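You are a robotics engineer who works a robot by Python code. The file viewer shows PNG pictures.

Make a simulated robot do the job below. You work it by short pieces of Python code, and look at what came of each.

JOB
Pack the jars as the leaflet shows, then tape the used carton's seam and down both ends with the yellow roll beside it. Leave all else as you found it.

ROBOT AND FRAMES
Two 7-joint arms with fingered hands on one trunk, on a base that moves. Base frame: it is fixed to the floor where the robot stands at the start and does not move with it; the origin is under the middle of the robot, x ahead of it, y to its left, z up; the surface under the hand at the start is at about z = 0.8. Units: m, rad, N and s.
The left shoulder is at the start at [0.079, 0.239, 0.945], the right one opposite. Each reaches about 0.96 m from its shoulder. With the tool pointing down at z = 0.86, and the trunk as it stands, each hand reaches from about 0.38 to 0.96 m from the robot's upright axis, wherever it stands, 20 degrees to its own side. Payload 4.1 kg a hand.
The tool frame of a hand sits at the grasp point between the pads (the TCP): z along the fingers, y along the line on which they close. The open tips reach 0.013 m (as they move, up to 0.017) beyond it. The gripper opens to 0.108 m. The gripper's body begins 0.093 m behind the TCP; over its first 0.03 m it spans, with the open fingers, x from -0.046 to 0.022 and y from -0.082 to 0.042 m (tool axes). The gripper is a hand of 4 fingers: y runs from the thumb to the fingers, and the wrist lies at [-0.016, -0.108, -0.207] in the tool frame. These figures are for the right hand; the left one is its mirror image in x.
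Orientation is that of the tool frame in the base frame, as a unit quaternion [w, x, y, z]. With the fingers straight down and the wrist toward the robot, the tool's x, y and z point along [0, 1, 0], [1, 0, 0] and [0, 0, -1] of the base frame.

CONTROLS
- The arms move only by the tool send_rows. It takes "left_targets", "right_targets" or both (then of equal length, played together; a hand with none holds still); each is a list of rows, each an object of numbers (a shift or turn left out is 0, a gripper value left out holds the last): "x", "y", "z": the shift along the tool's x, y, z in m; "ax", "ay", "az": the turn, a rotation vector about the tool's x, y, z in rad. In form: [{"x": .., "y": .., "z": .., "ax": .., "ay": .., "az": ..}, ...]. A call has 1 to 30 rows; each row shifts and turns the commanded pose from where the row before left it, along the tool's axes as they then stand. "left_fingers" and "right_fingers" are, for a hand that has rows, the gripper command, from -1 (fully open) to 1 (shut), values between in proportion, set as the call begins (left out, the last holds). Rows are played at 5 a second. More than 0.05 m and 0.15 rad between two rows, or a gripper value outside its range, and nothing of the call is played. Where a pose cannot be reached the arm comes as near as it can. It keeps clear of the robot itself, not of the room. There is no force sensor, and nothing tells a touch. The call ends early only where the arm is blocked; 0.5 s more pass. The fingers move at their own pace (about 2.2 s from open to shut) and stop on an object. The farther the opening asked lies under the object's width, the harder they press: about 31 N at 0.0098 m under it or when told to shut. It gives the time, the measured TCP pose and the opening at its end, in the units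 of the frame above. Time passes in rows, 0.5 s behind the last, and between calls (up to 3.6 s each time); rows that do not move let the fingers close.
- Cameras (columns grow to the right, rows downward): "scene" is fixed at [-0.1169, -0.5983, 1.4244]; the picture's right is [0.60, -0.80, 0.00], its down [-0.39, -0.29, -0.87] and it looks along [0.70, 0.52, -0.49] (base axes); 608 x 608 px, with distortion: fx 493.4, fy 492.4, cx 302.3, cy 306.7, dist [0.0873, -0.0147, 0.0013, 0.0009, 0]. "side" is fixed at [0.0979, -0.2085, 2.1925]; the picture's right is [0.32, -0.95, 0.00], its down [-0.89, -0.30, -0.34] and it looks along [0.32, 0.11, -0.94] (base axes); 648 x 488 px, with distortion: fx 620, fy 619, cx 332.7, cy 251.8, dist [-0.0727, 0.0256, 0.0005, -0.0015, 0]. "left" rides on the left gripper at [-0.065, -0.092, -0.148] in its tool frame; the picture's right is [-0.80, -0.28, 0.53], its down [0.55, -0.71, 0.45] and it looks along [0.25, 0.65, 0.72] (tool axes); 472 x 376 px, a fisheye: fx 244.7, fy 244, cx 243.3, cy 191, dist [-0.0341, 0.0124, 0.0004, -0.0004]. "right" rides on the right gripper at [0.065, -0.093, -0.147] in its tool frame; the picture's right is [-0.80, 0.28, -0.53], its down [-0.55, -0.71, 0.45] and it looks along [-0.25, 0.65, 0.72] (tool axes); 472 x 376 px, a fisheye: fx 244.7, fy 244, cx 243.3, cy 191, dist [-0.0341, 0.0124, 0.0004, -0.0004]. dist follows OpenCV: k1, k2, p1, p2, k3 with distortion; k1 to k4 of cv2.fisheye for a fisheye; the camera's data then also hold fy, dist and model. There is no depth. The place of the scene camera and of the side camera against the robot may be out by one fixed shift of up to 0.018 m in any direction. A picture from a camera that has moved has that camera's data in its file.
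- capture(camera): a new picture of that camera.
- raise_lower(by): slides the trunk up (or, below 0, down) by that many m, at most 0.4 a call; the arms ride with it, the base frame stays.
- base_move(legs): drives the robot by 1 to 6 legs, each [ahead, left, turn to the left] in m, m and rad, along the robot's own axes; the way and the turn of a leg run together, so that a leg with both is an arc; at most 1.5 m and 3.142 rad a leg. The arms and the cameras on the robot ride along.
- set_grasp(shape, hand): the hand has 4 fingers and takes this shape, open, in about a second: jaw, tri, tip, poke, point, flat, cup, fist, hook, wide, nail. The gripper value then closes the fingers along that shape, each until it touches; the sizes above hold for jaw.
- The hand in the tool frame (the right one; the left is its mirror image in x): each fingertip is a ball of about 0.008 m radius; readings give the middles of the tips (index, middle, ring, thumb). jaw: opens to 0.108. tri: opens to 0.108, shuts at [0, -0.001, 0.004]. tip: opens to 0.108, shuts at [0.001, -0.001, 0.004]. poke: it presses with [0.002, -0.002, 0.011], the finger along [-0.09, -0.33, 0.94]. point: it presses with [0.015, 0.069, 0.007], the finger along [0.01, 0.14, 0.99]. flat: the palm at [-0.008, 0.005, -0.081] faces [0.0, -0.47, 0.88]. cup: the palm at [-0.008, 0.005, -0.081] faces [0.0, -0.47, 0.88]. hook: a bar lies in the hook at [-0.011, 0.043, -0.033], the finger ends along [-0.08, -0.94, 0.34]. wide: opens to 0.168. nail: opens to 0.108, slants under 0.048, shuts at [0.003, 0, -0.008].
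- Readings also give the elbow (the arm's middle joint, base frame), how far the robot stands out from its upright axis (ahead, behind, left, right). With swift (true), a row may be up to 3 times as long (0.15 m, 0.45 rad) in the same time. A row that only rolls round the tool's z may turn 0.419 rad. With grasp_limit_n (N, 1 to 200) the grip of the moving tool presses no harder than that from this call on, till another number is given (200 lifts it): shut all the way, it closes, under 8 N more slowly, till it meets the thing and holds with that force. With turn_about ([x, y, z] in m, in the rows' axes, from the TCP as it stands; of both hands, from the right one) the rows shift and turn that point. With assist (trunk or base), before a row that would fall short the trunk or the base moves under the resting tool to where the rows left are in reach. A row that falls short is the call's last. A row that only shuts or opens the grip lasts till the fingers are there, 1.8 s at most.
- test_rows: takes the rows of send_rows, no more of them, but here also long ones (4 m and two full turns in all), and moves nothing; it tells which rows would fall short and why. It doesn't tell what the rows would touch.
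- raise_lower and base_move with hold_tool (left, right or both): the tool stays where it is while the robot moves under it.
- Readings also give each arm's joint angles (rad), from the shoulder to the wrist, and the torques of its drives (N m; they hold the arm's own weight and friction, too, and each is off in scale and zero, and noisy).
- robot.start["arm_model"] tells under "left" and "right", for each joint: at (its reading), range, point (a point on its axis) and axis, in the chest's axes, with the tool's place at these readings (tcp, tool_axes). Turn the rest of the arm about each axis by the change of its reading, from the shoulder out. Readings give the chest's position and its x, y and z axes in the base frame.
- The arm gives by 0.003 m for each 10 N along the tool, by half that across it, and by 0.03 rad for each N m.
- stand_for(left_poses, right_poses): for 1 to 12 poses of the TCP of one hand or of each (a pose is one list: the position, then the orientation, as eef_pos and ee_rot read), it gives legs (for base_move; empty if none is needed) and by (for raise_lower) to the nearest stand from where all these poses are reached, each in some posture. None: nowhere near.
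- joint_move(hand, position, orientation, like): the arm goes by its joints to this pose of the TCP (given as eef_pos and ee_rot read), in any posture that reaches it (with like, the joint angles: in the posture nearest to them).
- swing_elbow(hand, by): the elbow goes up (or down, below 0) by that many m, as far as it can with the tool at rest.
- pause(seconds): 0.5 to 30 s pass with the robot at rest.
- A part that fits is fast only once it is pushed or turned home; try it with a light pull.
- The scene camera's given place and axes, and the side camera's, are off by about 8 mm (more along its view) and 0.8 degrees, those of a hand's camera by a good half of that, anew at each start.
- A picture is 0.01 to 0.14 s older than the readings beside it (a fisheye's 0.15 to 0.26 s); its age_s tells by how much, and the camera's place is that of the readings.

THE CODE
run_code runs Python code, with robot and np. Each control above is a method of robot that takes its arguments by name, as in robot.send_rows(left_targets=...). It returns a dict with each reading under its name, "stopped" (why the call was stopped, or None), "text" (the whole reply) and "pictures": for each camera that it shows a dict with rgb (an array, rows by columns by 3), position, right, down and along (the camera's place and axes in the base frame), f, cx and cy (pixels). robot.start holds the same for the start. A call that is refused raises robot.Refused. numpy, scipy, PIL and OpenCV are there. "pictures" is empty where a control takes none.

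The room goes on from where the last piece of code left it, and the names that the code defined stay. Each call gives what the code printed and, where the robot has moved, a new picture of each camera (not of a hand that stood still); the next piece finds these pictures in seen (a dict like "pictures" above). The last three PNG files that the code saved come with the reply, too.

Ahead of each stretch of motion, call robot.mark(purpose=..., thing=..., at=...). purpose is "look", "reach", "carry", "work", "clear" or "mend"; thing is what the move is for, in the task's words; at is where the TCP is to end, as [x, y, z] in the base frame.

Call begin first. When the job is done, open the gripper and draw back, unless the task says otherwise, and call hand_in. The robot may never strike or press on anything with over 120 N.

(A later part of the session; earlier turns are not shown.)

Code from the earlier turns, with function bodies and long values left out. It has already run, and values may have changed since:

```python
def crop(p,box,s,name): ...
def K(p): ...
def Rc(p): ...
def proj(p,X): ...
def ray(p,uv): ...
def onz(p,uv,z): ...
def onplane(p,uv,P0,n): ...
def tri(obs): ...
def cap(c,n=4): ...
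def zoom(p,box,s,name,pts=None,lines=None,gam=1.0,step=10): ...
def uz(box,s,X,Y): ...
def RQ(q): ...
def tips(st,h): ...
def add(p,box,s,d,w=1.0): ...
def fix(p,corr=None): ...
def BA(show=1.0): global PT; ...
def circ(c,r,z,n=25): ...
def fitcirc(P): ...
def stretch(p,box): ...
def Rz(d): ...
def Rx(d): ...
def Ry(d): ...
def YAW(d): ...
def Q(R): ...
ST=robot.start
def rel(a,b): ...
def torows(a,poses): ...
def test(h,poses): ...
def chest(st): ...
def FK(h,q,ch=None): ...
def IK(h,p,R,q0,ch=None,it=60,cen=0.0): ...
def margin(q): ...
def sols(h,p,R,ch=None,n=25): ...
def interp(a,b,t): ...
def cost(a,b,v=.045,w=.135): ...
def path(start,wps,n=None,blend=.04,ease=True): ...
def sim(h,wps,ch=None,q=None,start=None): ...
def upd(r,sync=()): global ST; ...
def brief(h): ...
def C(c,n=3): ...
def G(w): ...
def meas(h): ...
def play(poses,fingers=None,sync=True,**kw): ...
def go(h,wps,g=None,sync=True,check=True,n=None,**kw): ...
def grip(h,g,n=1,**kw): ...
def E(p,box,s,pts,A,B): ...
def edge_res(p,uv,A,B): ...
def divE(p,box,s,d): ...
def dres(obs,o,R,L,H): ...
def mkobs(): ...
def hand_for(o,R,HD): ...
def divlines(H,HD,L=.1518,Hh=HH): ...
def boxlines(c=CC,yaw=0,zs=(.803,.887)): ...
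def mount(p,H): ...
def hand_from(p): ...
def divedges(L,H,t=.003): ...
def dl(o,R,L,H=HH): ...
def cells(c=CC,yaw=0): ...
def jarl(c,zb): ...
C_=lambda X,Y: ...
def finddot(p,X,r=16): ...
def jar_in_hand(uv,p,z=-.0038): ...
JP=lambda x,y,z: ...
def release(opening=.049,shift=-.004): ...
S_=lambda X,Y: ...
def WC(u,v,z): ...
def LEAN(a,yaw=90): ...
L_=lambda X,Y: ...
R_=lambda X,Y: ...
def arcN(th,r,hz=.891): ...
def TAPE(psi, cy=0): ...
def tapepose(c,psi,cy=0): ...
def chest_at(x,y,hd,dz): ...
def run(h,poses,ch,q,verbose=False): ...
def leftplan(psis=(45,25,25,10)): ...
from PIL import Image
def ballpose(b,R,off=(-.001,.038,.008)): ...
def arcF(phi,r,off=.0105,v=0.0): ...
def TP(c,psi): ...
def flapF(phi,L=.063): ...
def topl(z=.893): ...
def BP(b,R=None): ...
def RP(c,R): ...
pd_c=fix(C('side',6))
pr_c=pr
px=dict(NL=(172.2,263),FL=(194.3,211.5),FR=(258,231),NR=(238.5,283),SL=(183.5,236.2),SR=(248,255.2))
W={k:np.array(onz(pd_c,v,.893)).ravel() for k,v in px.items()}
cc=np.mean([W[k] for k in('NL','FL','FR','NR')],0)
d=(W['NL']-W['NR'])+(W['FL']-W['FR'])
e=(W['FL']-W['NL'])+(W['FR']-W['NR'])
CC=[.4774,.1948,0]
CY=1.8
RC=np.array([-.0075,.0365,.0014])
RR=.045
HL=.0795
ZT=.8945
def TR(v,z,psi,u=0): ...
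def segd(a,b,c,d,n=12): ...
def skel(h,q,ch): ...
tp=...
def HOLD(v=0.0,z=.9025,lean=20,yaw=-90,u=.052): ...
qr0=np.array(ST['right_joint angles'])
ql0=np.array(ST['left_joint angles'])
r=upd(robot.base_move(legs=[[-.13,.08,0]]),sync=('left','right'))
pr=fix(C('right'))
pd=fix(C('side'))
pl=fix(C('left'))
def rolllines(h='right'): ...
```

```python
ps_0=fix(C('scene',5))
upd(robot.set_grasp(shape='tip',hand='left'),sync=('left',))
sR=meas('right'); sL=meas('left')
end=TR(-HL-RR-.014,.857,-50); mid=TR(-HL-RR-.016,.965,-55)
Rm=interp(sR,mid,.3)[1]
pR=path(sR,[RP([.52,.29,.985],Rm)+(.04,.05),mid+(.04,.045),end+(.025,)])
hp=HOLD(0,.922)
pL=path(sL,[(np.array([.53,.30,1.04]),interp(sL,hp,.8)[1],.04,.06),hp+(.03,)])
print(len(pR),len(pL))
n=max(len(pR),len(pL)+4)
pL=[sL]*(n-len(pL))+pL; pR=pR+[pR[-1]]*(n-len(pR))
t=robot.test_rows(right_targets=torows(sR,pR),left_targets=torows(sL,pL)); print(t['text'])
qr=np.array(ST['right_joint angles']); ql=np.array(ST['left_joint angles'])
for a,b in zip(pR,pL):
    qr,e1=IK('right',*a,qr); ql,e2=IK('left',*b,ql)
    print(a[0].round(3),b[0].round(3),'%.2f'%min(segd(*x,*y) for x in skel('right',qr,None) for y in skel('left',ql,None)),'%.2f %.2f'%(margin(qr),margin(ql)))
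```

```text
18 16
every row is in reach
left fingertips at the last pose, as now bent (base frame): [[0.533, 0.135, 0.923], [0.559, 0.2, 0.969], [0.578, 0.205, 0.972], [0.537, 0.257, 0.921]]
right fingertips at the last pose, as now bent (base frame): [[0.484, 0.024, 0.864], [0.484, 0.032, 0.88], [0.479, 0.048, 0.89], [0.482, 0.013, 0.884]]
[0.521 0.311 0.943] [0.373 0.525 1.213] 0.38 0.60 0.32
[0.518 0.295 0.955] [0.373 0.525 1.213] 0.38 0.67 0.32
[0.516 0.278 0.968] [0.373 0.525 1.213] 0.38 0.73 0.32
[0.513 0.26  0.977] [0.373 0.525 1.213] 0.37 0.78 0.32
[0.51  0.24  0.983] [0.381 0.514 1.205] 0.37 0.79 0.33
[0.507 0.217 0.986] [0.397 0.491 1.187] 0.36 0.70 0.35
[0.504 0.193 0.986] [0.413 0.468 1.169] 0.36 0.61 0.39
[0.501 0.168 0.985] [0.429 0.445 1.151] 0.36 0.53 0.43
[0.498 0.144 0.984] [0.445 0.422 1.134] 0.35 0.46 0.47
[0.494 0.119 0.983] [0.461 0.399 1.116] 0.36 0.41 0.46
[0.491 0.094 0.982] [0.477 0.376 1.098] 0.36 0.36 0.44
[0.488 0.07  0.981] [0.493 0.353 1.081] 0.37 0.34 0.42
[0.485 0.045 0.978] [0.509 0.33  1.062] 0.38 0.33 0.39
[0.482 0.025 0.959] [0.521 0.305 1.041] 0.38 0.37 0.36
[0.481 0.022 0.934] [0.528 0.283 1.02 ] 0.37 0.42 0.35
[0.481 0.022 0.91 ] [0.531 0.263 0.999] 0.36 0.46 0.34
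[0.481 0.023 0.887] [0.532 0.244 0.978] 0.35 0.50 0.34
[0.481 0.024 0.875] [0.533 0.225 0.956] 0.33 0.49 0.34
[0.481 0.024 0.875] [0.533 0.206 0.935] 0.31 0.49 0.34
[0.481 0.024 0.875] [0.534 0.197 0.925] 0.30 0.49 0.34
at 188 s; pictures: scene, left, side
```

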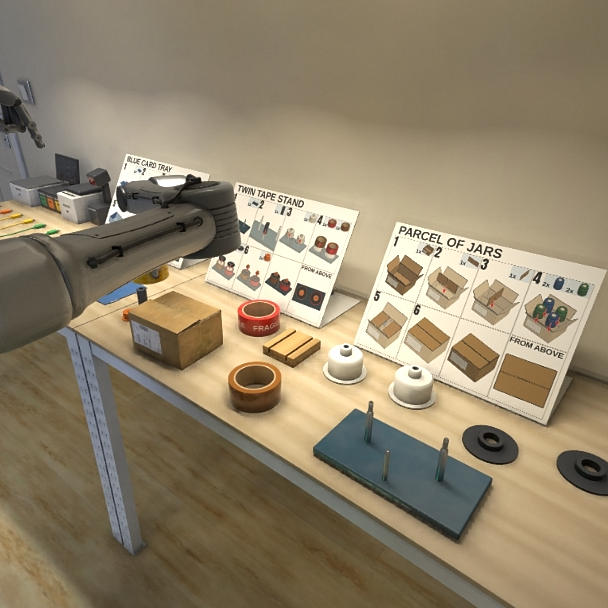

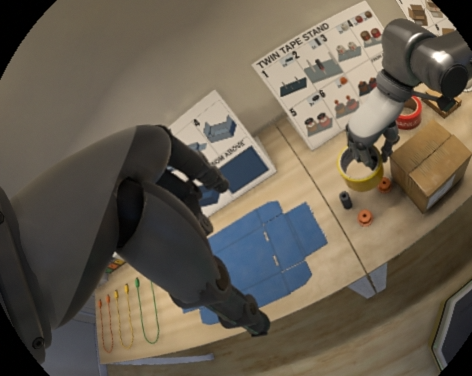

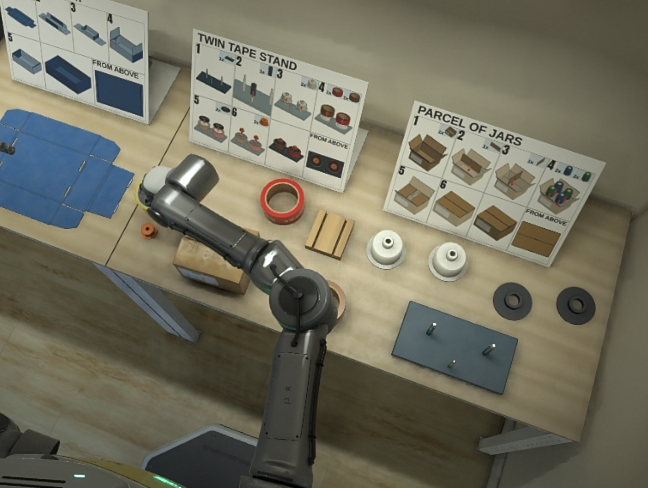

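```python
robot.mark(purpose='carry',thing='yellow roll',at=end[0].tolist())
play({'right':pR,'left':pL},{'left':G(.085)})
print(tips(ST,'left'),ST['left_fingertips']); print(ST['right_fingertips'],ST['right_joint torques'],ST['left_joint torques'])
def tapeline(z0=.853):
    return [WC(u,v,z) for u,v,z in [(-.024,-HL,z0),(-.024,-HL,ZT),(-.024,HL,ZT),(-.024,HL,z0),(.024,HL,z0),(.024,HL,ZT),(.024,-HL,ZT),(.024,-HL,z0),(-.024,-HL,z0)]]
pr=fix(C('right')); pd=fix(C('side')); pl=fix(C('left')); ps=fix(C('scene'))
zoom(pr,(100,40,360,300),3.5,'a.png',lines=rolllines()+[topl(),topl(.801)])
zoom(pl,(150,100,472,376),3,'b.png',lines=rolllines()+[topl(),topl(.801)],pts=tips(ST,'left'))
zoom(pd,(160,180,330,330),5,'c.png',lines=rolllines()+[topl()],gam=.8)
```

```text
right t 193.8 pos [0.4804, 0.0228, 0.8769] err mm [-1.  -0.8  2.2] rot err deg [-0.1  0.1 -0. ] w 0.0029 q [1.257, 0.771, -2.054, 1.998, -0.532, -1.033, 0.016] elbow [0.2874, -0.3419, 1.1405] stopped None
left t 193.8 pos [0.5331, 0.1948, 0.9251] err mm [-0.5 -1.8  0.4] rot err deg [ 0.  -0.2  0.2] w 0.0865 q [1.031, 0.545, -0.569, 1.248, 1.676, -1.674, -0.658] elbow [0.2949, 0.4338, 1.0698] stopped None
[[0.5332 0.1441 0.92  ]
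 [0.5587 0.2    0.969 ]
 [0.5787 0.2042 0.9726]
 [0.536  0.2451 0.9202]] [[0.0002, 0.0507, 0.0053], [0.0094, -0.0043, -0.05], [0.0271, -0.0078, -0.0602], [0.006, -0.0502, 0.003]]
[[0.0096, 0.0076, 0.0032], [-0.0093, 0.0051, 0.004], [-0.0274, 0.0108, -0.0004], [-0.0008, -0.0129, 0.0011]] [17.66, 3.72, 9.27, 3.73, -0.81, -0.68, -0.04] [22.76, 10.22, 7.35, 4.54, 0.36, 0.22, 0.15]
at 194 s; pictures: scene, right, left, side, a.png, b.png, c.png
```

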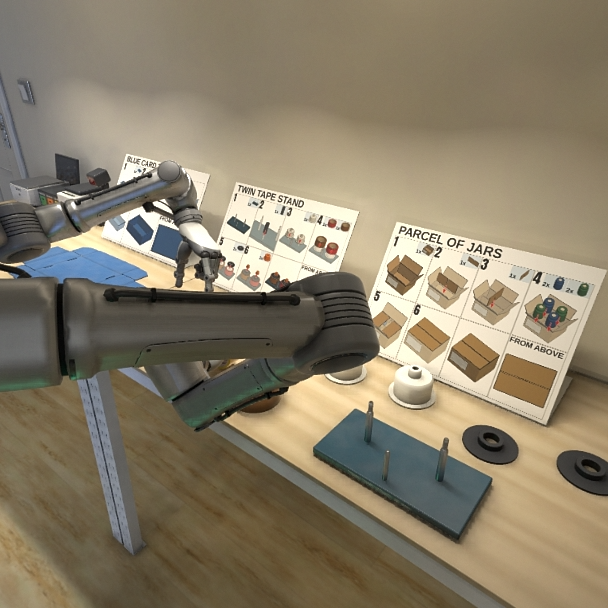

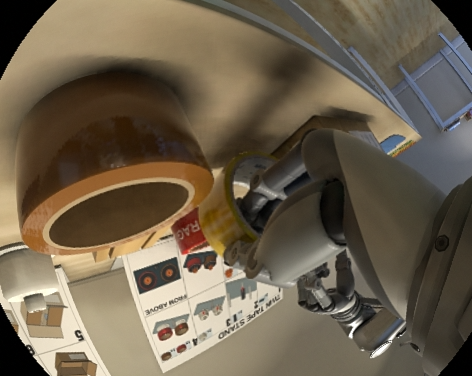

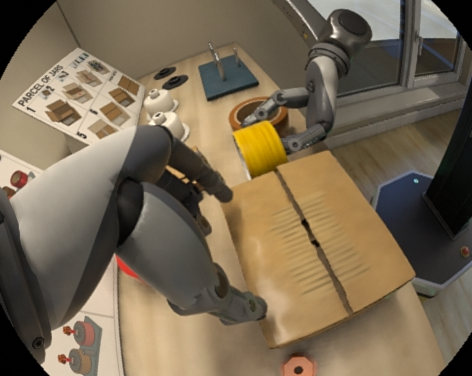

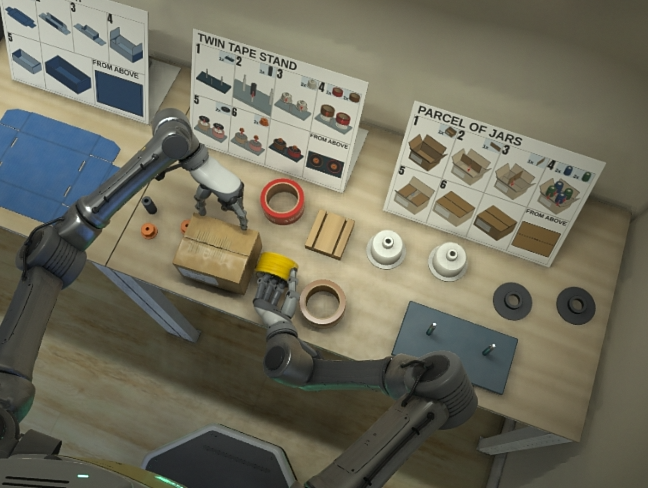

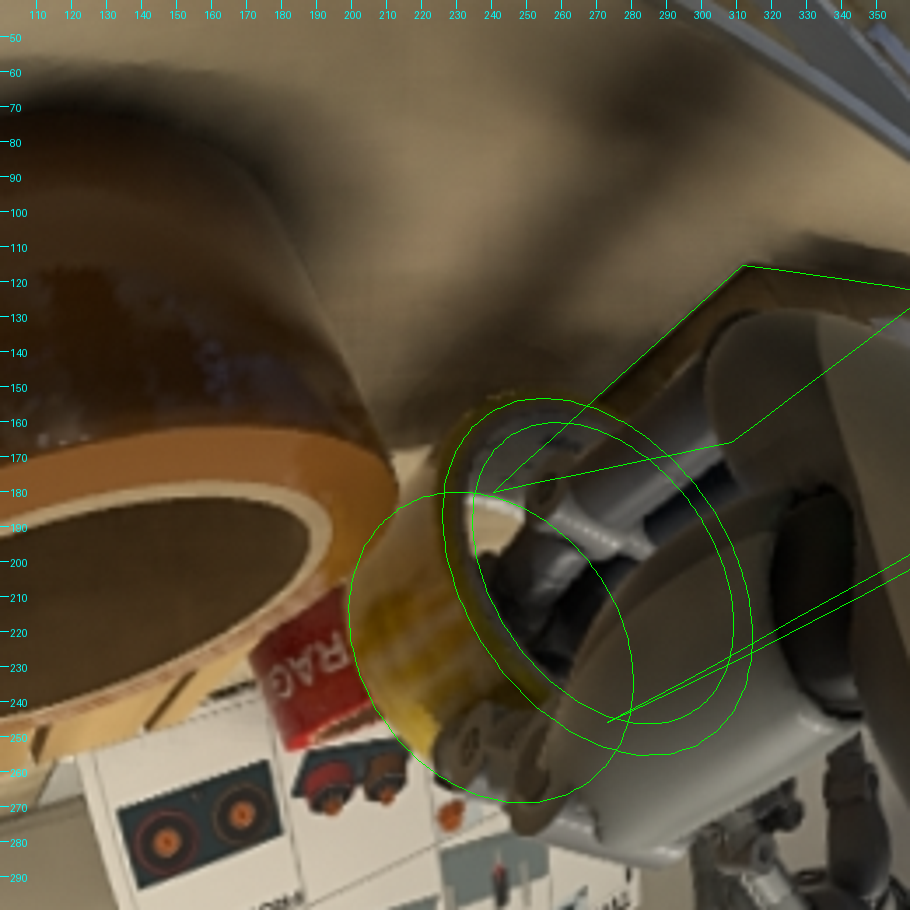

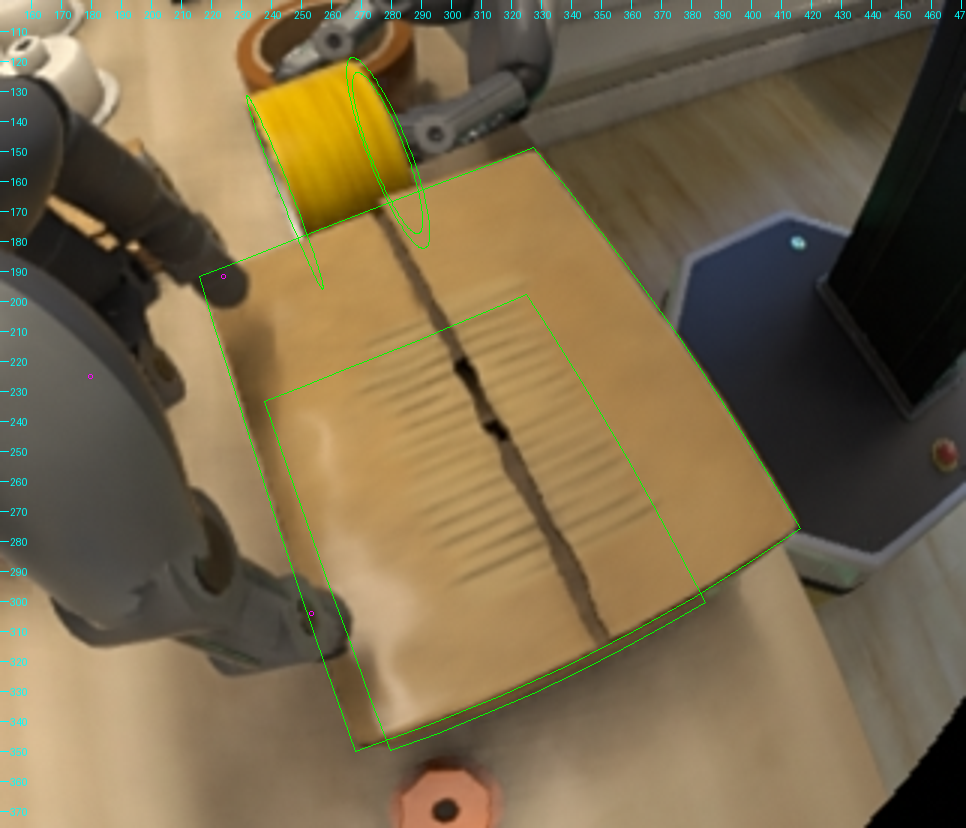

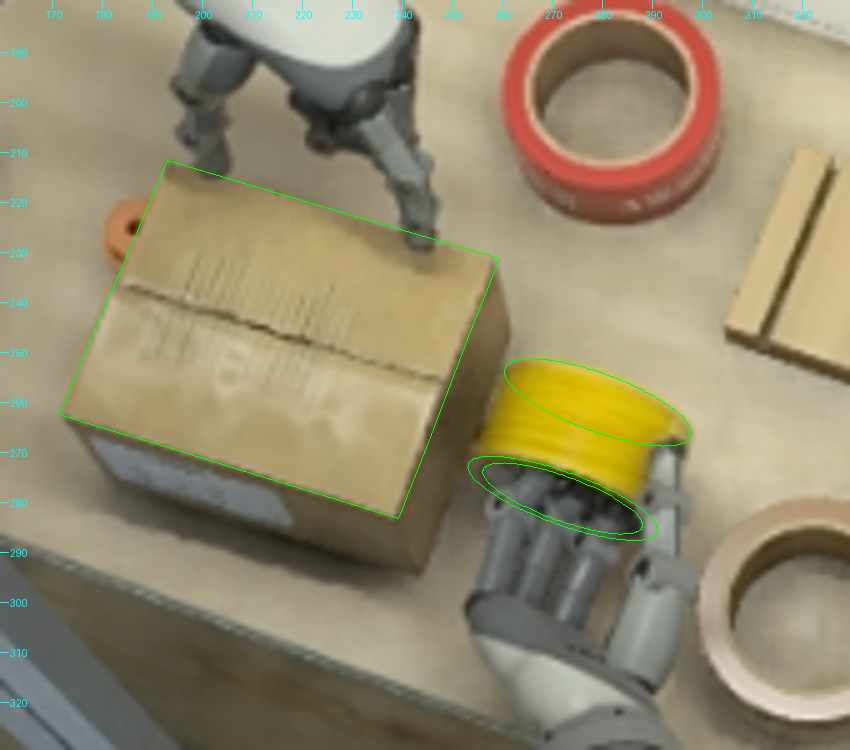

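```python
def rollc():
    p,R=meas('right'); c=p+R@RC; d=Rz(-CY)@(c-np.array([CC[0],CC[1],0])); return d
print(rollc())
ql=np.array(ST['left_joint angles']); qr=np.array(ST['right_joint angles'])
tp=[TR(-HL-RR,.853,-50),TR(-HL-RR,.8945,-48),TR(-HL,.9395,-42),TR(HL,.9395,-28),TR(HL+.032,.926,-23),TR(HL+RR,.8945,-18),TR(HL+RR,.853,-12),TR(HL+RR+.04,.9,-12),TR(HL+RR+.02,.98,-20)]
o=run('right',tp,None,qr,True)
def swivel(h,q,dz):
    P,R,pts,_=FK(h,q); z0=pts[3][2]
    for k in range(200):
        P_,R_,pts,axs=FK(h,q)
        if pts[3][2]-z0>=dz: break
        J=np.vstack([np.cross(axs,P_-pts).T,axs.T]); nv=np.linalg.svd(J)[2][-1]
        if FK(h,q+.01*nv)[2][3][2]<pts[3][2]: nv=-nv
        q,_=IK(h,P,R,q+.03*nv)
    return q
for dz in (0,.06,.12,.18):
    q=swivel('left',ql,dz); print(dz,q.round(2),FK('left',q)[2][3].round(2),np.round([min(segd(*a,*b) for a in skel('right',x[2],None) for b in skel('left',q,None)) for x in o],2))
```

```text
[-0.001  -0.1393  0.8591]
right [0.481 0.038 0.871] [ 1.18  0.74 -1.95  1.96 -0.51 -1.01 -0.08] margin 0.52 err 0.000 elbow [ 0.28 -0.34  1.11]
right [0.481 0.038 0.913] [ 1.2   0.79 -1.88  2.07 -0.39 -1.04 -0.23] margin 0.44 err 0.000 elbow [ 0.28 -0.35  1.13]
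right [0.479 0.085 0.962] [ 1.3   0.69 -1.81  2.14 -0.13 -1.19 -0.42] margin 0.37 err 0.000 elbow [ 0.31 -0.3   1.15]
right [0.474 0.25  0.968] [ 1.48  0.22 -1.75  1.85  0.27 -1.38 -0.61] margin 0.44 err 0.000 elbow [ 0.34 -0.11  1.16]
right [0.473 0.285 0.957] [ 1.49  0.1  -1.74  1.72  0.35 -1.4  -0.69] margin 0.51 err 0.000 elbow [ 0.33 -0.07  1.15]
right [0.473 0.301 0.927] [ 1.46  0.02 -1.77  1.61  0.38 -1.4  -0.76] margin 0.42 err 0.000 elbow [ 0.32 -0.05  1.13]
right [0.473 0.304 0.887] [ 1.41 -0.05 -1.82  1.5   0.39 -1.4  -0.83] margin 0.35 err 0.000 elbow [ 0.3  -0.03  1.11]
right [0.471 0.344 0.934] [ 1.48 -0.11 -1.72  1.44  0.47 -1.43 -0.91] margin 0.29 err 0.000 elbow [0.3  0.   1.13]
right [0.472 0.32  1.012] [ 1.54  0.04 -1.6   1.67  0.46 -1.47 -0.85] margin 0.37 err 0.000 elbow [ 0.32 -0.04  1.17]
0 [ 1.03  0.55 -0.57  1.25  1.68 -1.67 -0.66] [0.3  0.43 1.07] [0.29 0.27 0.23 0.17 0.15 0.15 0.16 0.1  0.09]
0.06 [ 1.18  0.69 -0.94  1.24  1.97 -1.45 -0.72] [0.3  0.46 1.13] [0.29 0.27 0.23 0.17 0.17 0.19 0.21 0.15 0.13]
0.12 [ 1.35  0.75 -1.28  1.21  2.24 -1.28 -0.84] [0.31 0.46 1.19] [0.29 0.27 0.23 0.17 0.17 0.19 0.22 0.18 0.15]
0.18 [ 1.56  0.73 -1.68  1.14  2.61 -1.16 -1.03] [0.32 0.43 1.25] [0.29 0.27 0.23 0.17 0.17 0.19 0.22 0.2  0.15]
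at 194 s; pictures: none, as the robot has not moved
```

```python
robot.mark(purpose='reach',thing='carton',at=HOLD(0,.8985,u=.05)[0].tolist())
r=upd(robot.swing_elbow(hand='left',by=.09),sync=('left',)); brief('left')
sL=meas('left'); tl=tips(ST,'left'); print(tl, ST['left_joint torques'])
tqL0=np.array(ST['left_joint torques']); tqR0=np.array(ST['right_joint torques'])
dz=.8985-(tl[0,2]+tl[3,2])/2; d=np.array([.5295,.195,0])-(tl[0]+tl[3])/2; d[2]=dz
go('left',[(sL[0]+d,sL[1],.008)])
print(tips(ST,'left'),ST['left_fingertips'],ST['left_joint torques'])
def force(h,tq0):
    q=np.array(ST[h+'_joint angles']); P,R,pts,axs=FK(h,q); J=np.cross(axs,P-pts)
    return -np.linalg.lstsq(J,np.array(ST[h+'_joint torques'])-tq0,rcond=None)[0]
print('F left',force('left',tqL0).round(1))
e=TR(-HL-RR+.0025,.853,-50)
robot.mark(purpose='work',thing='tape on the right end',at=e[0].tolist())
go('right',[e+(.006,)])
print(rollc(),ST['right_fingertips'],'F right',force('right',tqR0).round(1),'F left',force('left',tqL0).round(1))
def views(box=(160,180,330,330),lines=True):
    global pr,pd,pl,ps
    pr=fix(C('right')); pd=fix(C('side')); pl=fix(C('left')); ps=fix(C('scene'))
    L=rolllines()+[topl()] if lines else None
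    zoom(pr,(140,80,340,300),4,'a.png',lines=None)
    zoom(pl,(150,60,472,376),3,'b.png',lines=L)
    zoom(pd,box,5.5,'c.png',lines=[topl()] if lines else None,gam=.8)
views()
```

```text
left t 195.2 pos [0.5333, 0.195, 0.9251] err mm [0. 0. 0.] rot err deg [0. 0. 0.] w 0.0865 q [1.244, 0.716, -1.077, 1.222, 2.08, -1.372, -0.768] elbow [0.3083, 0.4641, 1.1598] stopped None
[[0.5334 0.1443 0.92  ]
 [0.5589 0.2002 0.969 ]
 [0.5789 0.2044 0.9726]
 [0.5362 0.2453 0.9202]] [23.24, 10.85, 9.05, 1.48, 0.19, 0.06, 0.18]
left t 196.4 pos [0.5287, 0.195, 0.9091] err mm [ 0.7 -0.2  5.6] rot err deg [ 0.5 -0.2 -0.2] w 0.086 q [1.241, 0.719, -1.115, 1.237, 2.082, -1.337, -0.777] elbow [0.3074, 0.4661, 1.1532] stopped None
[[0.5287 0.1443 0.9036]
 [0.5542 0.1997 0.9531]
 [0.5742 0.2038 0.9568]
 [0.5317 0.2461 0.9053]] [[0.0002, 0.0507, 0.0053], [0.0094, -0.0043, -0.05], [0.0271, -0.0078, -0.0602], [0.0057, -0.0509, 0.0025]] [18.01, 9.33, 4.81, 0.62, -0.17, -0.12, -0.03]
F left [ 0.2  0.2 10. ]
right t 197.9 pos [0.4787, 0.0381, 0.8691] err mm [-2.2 -2.  -1.6] rot err deg [-0.2  0.1 -0.1] w 0.0028 q [1.246, 0.724, -2.042, 1.969, -0.511, -1.047, 0.005] elbow [0.2941, -0.3226, 1.1299] stopped None
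[-0.0022 -0.1239  0.8513] [[0.0096, 0.0076, 0.0032], [-0.0093, 0.0051, 0.004], [-0.0267, 0.0115, -0.0015], [-0.0008, -0.0129, 0.0011]] F right [ 0.5 -2.9  0.8] F left [ 0.1  3.  12.5]
at 198 s; pictures: scene, right, left, side, a.png, b.png, c.png
```

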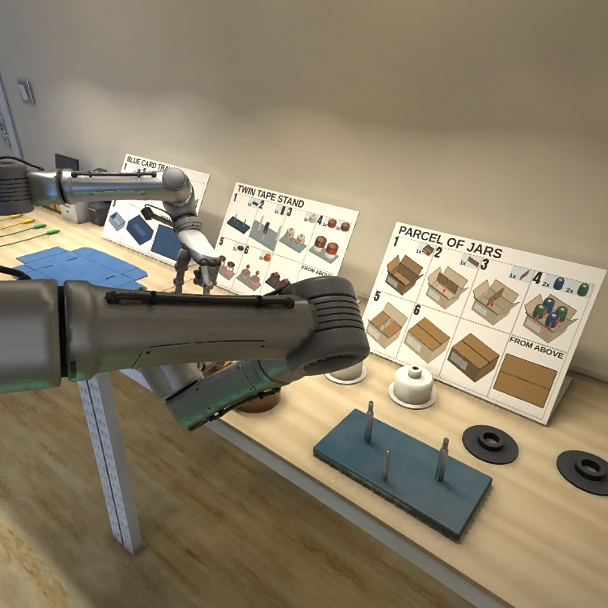

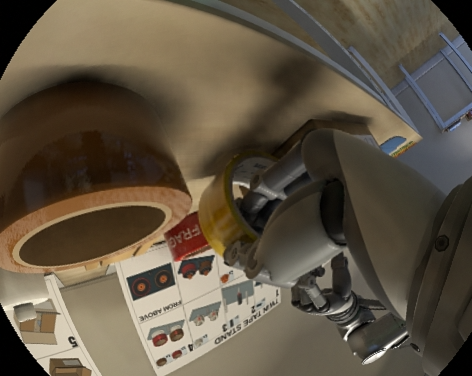

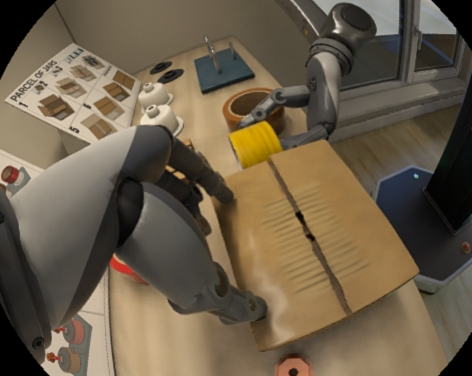

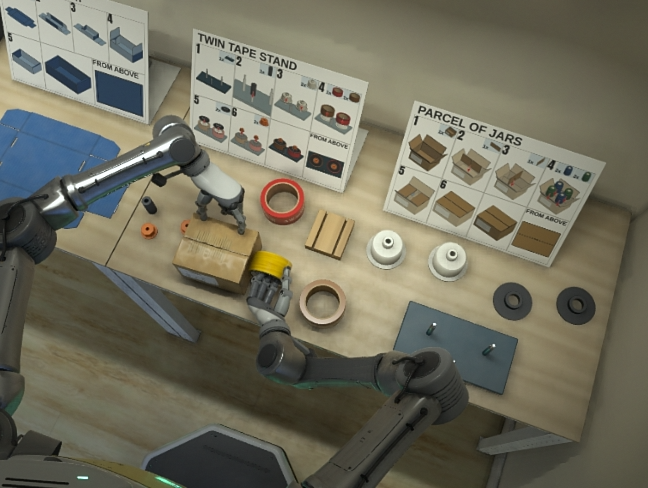

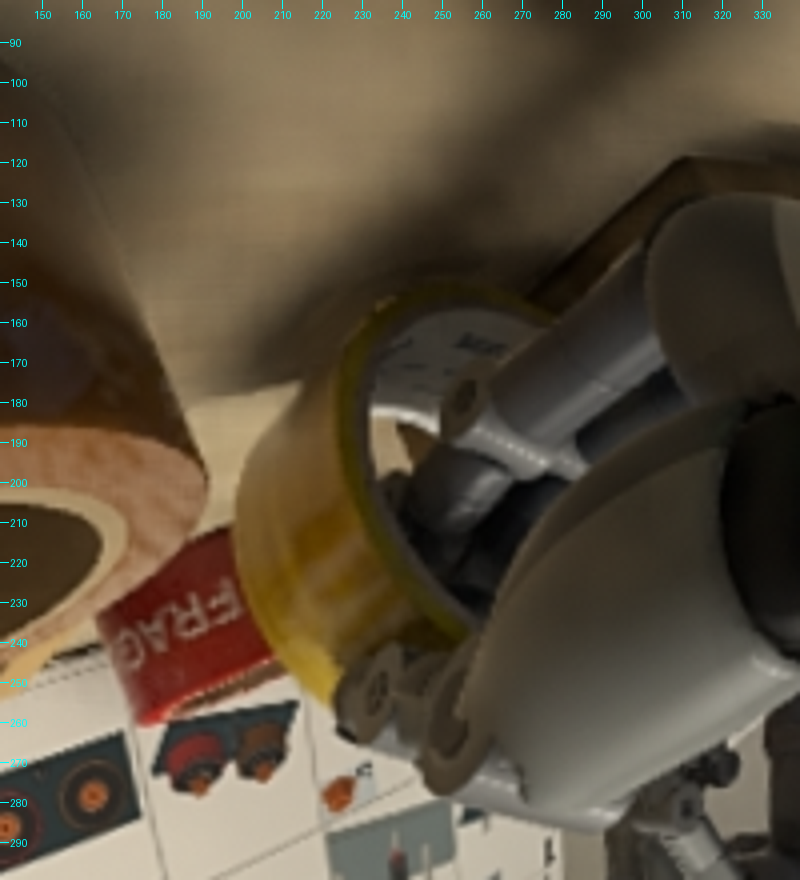

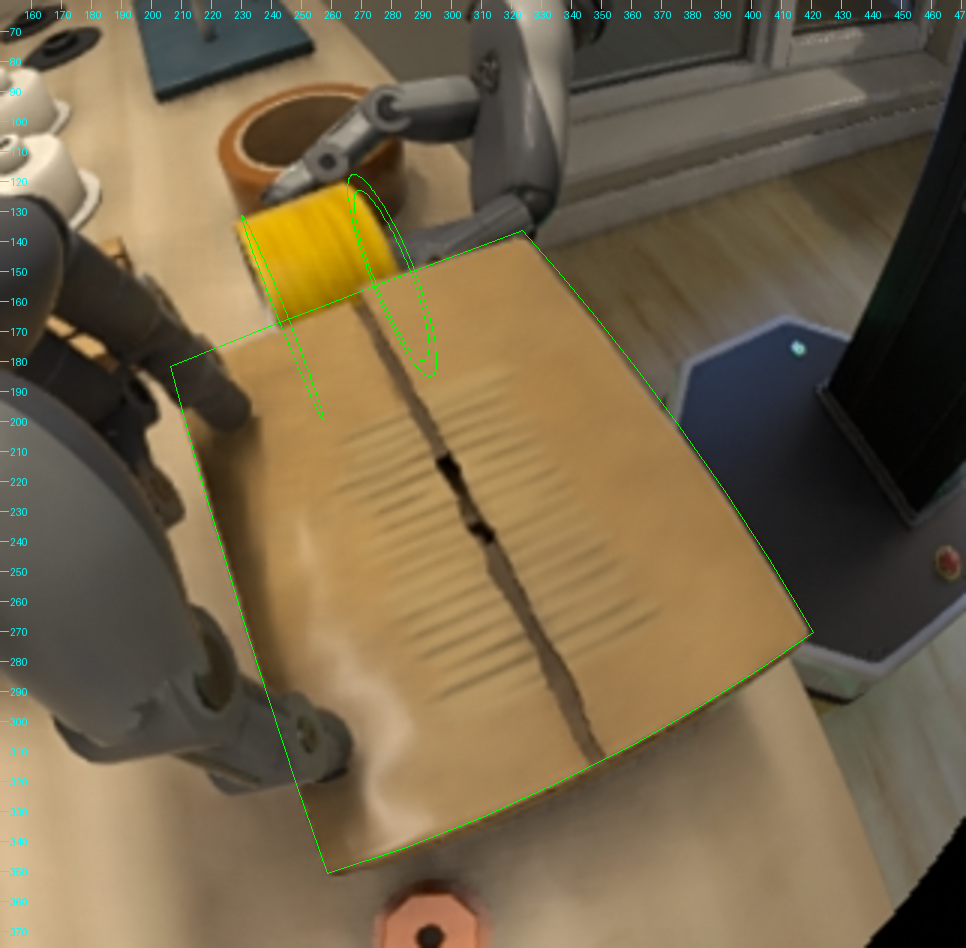

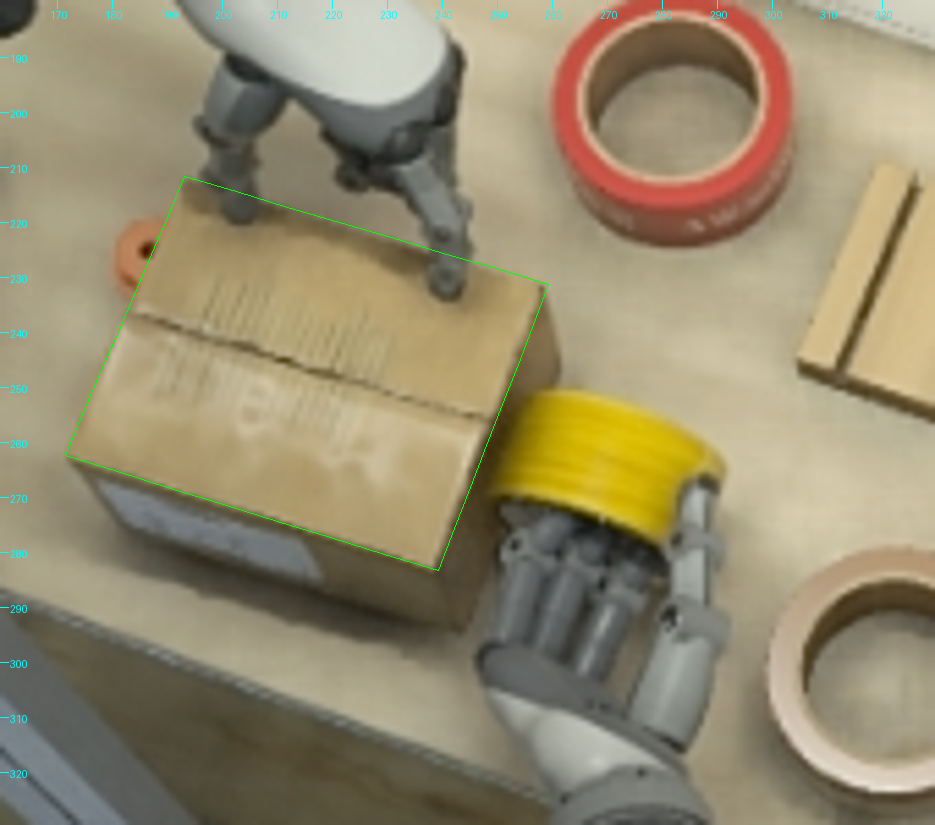

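```python
e=TR(-HL-RR+.006,.8535,-50,u=.001)
go('right',[e+(.003,)],sync=False)
print(rollc(),ST['right_fingertips'],'F right',force('right',tqR0).round(1),'F left',force('left',tqL0).round(1))
pr_1=pr
views()
```

```text
right t 198.8 pos [0.4801, 0.0413, 0.8686] err mm [-1.7 -2.3 -2.6] rot err deg [-0.2  0.1 -0.1] w 0.0028 q [1.246, 0.716, -2.039, 1.967, -0.501, -1.052, -0.002] elbow [0.2937, -0.3225, 1.1281] stopped None
[-0.0007 -0.1208  0.8508] [[0.0093, 0.0054, 0.0029], [-0.0093, 0.0051, 0.004], [-0.0267, 0.0115, -0.0015], [-0.0002, -0.0144, 0.0025]] F right [-1.2 -5.   1.4] F left [-1.   0.2 10.3]
at 199 s; pictures: scene, right, side, a.png, b.png, c.png
```

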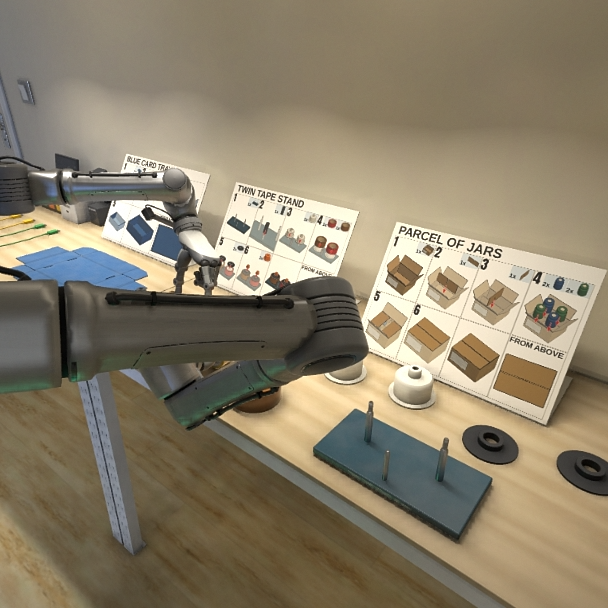

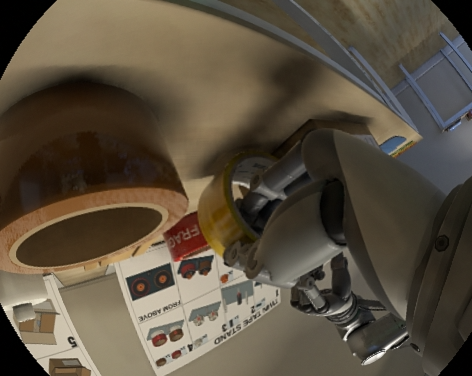

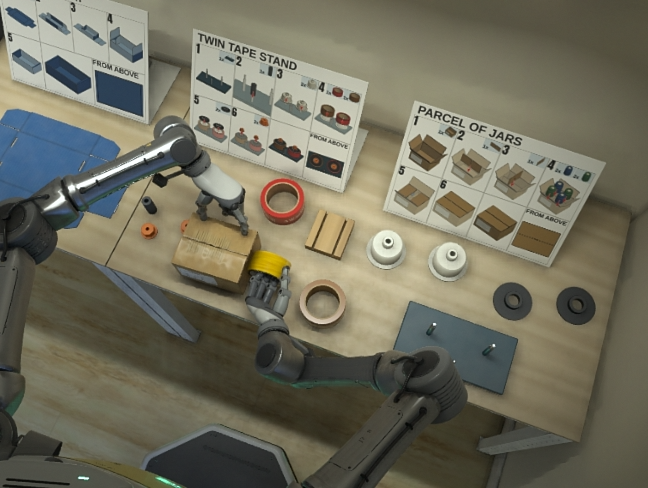

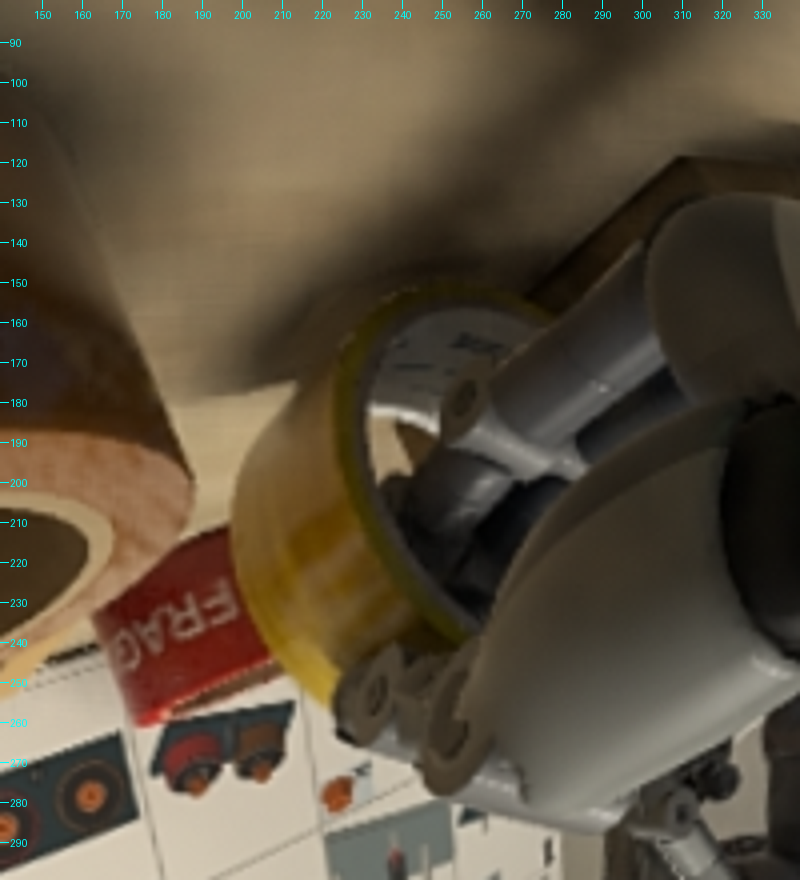

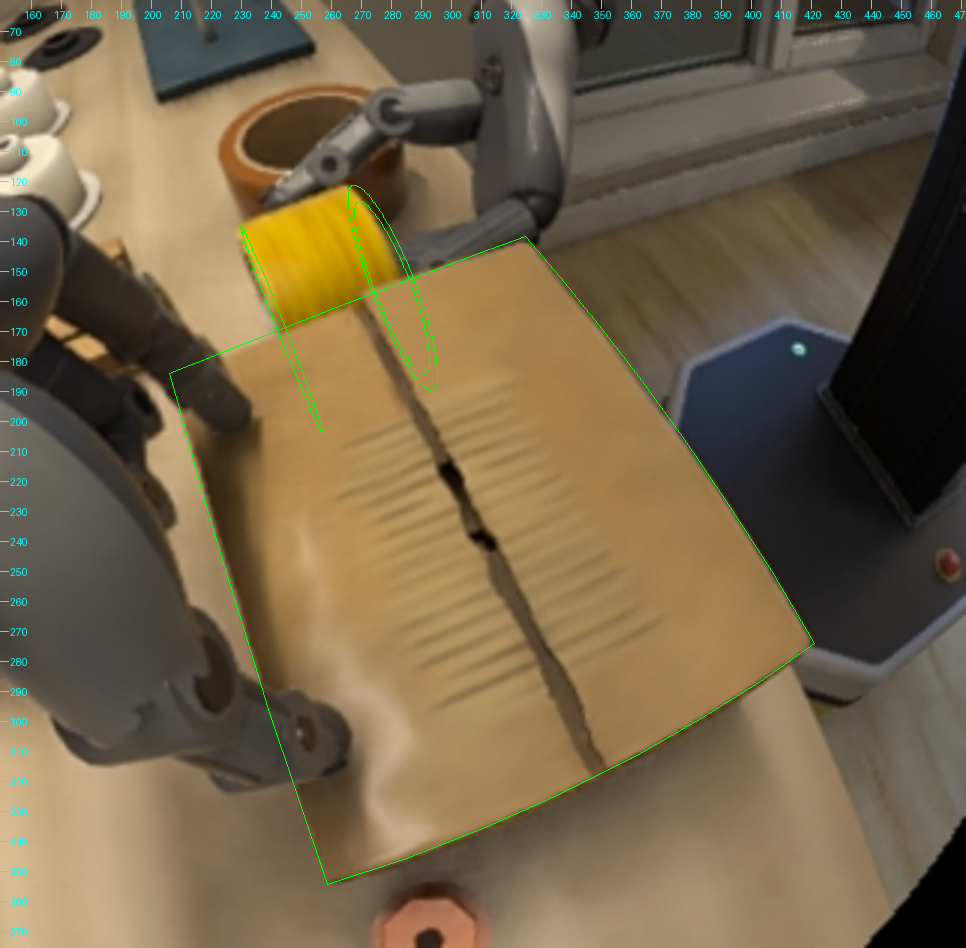

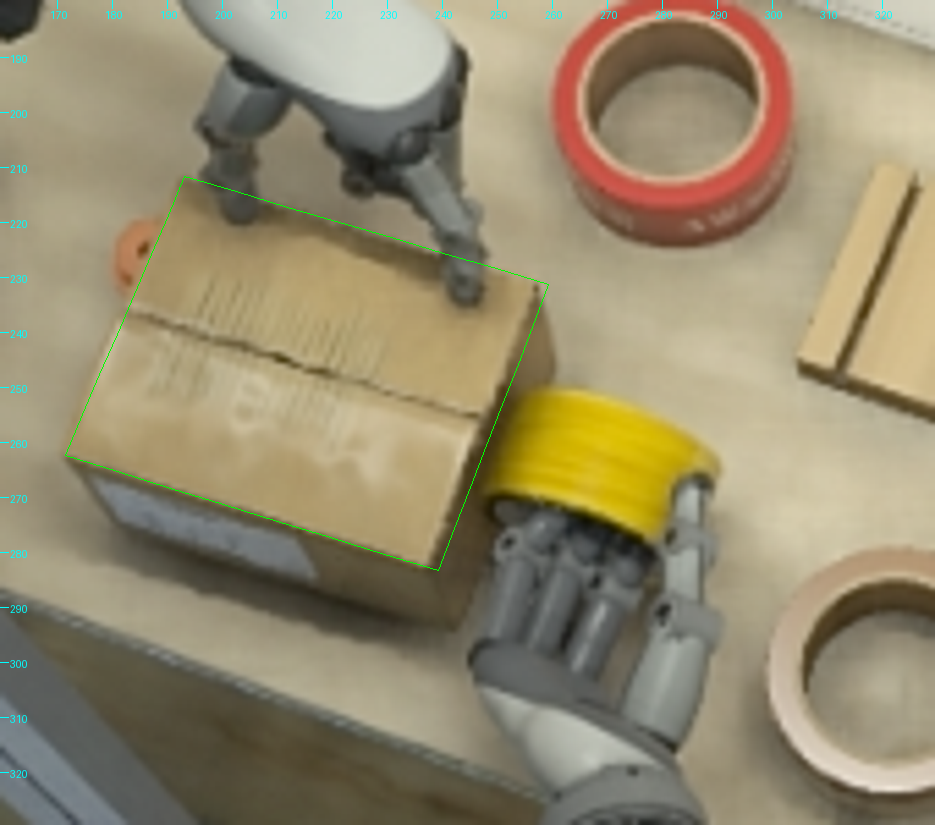

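```python
CC=[.4774,.1973,0]
print(ST['left_fingertips'],ST['left_eef_pos'])
def edge(side,ang,psi,press=.003,u=.001,ze=.893):
    a=np.radians(ang); r=RR-press
    return TR(side*(HL+r*np.cos(a)),ze+r*np.sin(a),psi,u=u)
w=[edge(-1,0,-48,.0035)+(.008,.003)]+[edge(-1,a,-48+a/15,.003)+(.008,.003) for a in (15,30,45)]
robot.mark(purpose='work',thing='tape up the right end',at=w[-1][0].tolist())
go('right',w,sync=False)
print(rollc(),ST['right_fingertips'],'F right',force('right',tqR0).round(1),'F left',force('left',tqL0).round(1))
views()
```

```text
[[0.0009, 0.0506, 0.0053], [0.0093, -0.0041, -0.0519], [0.0272, -0.0088, -0.0618], [0.0062, -0.0499, 0.0024]] [0.5289, 0.196, 0.9078]
right t 201.6 pos [0.4811, 0.0566, 0.9418] err mm [-0.3 -0.4 -1.4] rot err deg [-0.  -0.1  0.4] w 0.0038 q [1.428, 0.731, -2.047, 2.128, -0.288, -1.121, -0.122] elbow [0.3097, -0.307, 1.1974] stopped None
[ 0.0005 -0.1096  0.9213] [[0.0069, 0.0046, 0.0025], [-0.0112, 0.0042, 0.0043], [-0.0267, 0.0115, -0.0015], [-0.0002, -0.0144, 0.0025]] F right [-4.2 -4.3  4. ] F left [-1.3  2.1  9.7]
at 202 s; pictures: scene, right, side, a.png, b.png, c.png
```

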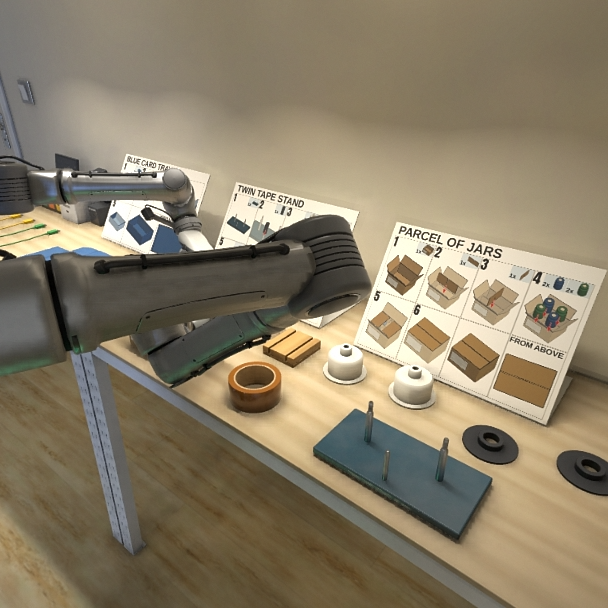

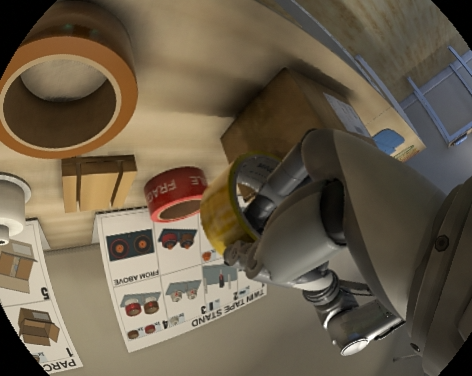

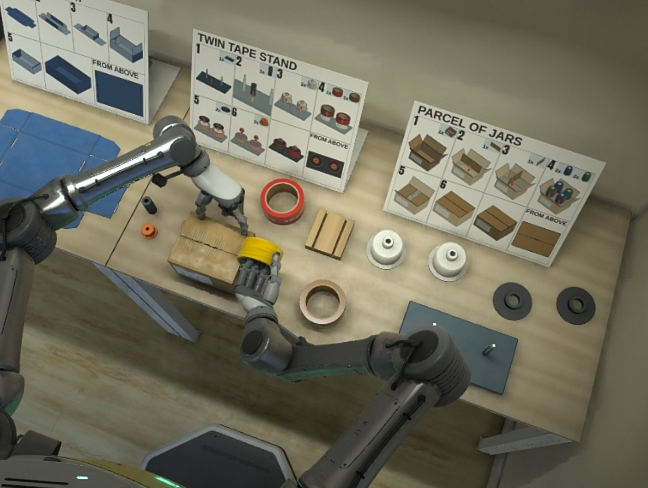

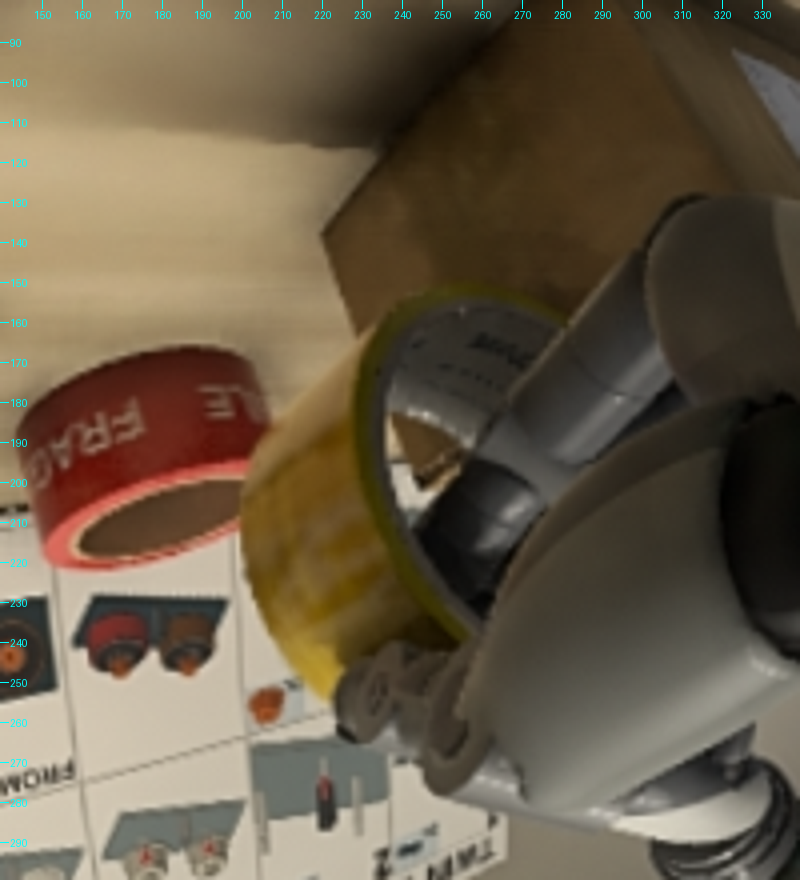

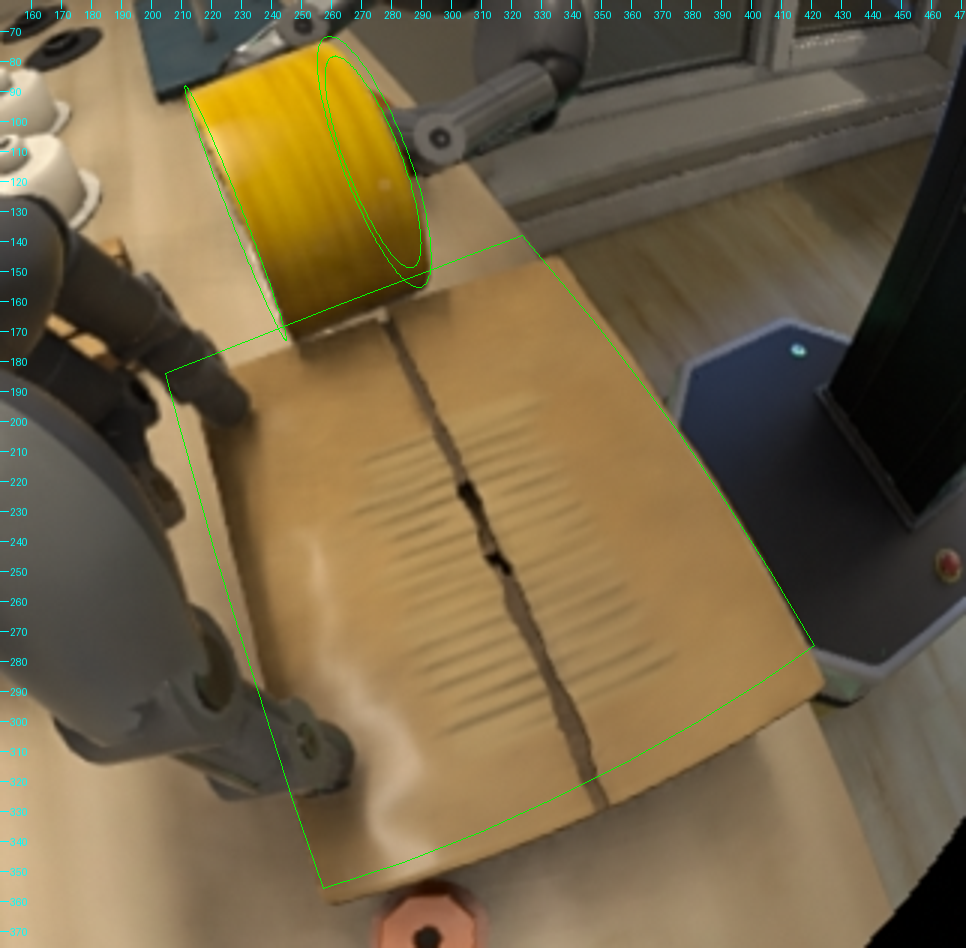

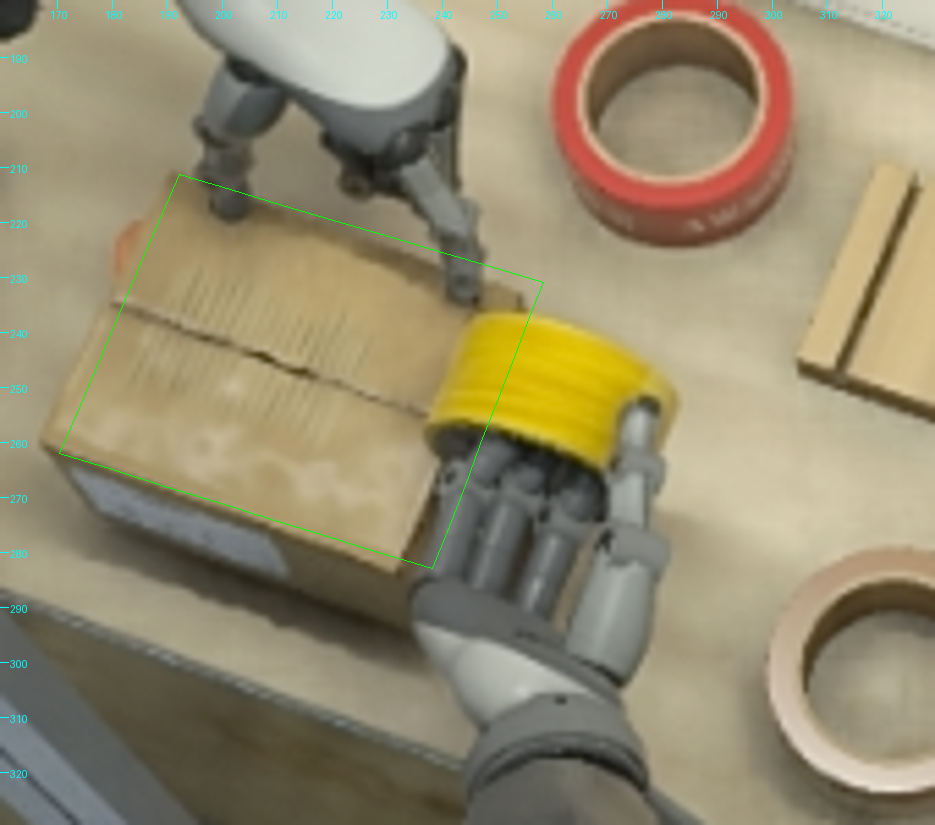

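```python
pr=fix(C('right',8)); pd=fix(C('side',6)); pl=fix(C('left',6))
a=pr['rgb'].astype(float); b=np.clip(a*2.2,0,255).astype(np.uint8)
p2=dict(pr); p2['rgb']=b
zoom(p2,(200,55,345,200),6,'a.png')
for k,v in dict(NL=(167,259.5),NR=(231.5,283.3),FR=(254.5,233),FL=(191,211.5)).items(): print(k,onz(pd,v,.893).round(4))
zoom(pl,(200,60,345,200),6,'b.png')
```

```text
NL [0.4133 0.2852 0.893 ]
NR [0.4098 0.1283 0.893 ]
FR [0.5367 0.1249 0.893 ]
FL [0.538 0.282 0.893]
at 202 s; pictures: a.png, b.png
```

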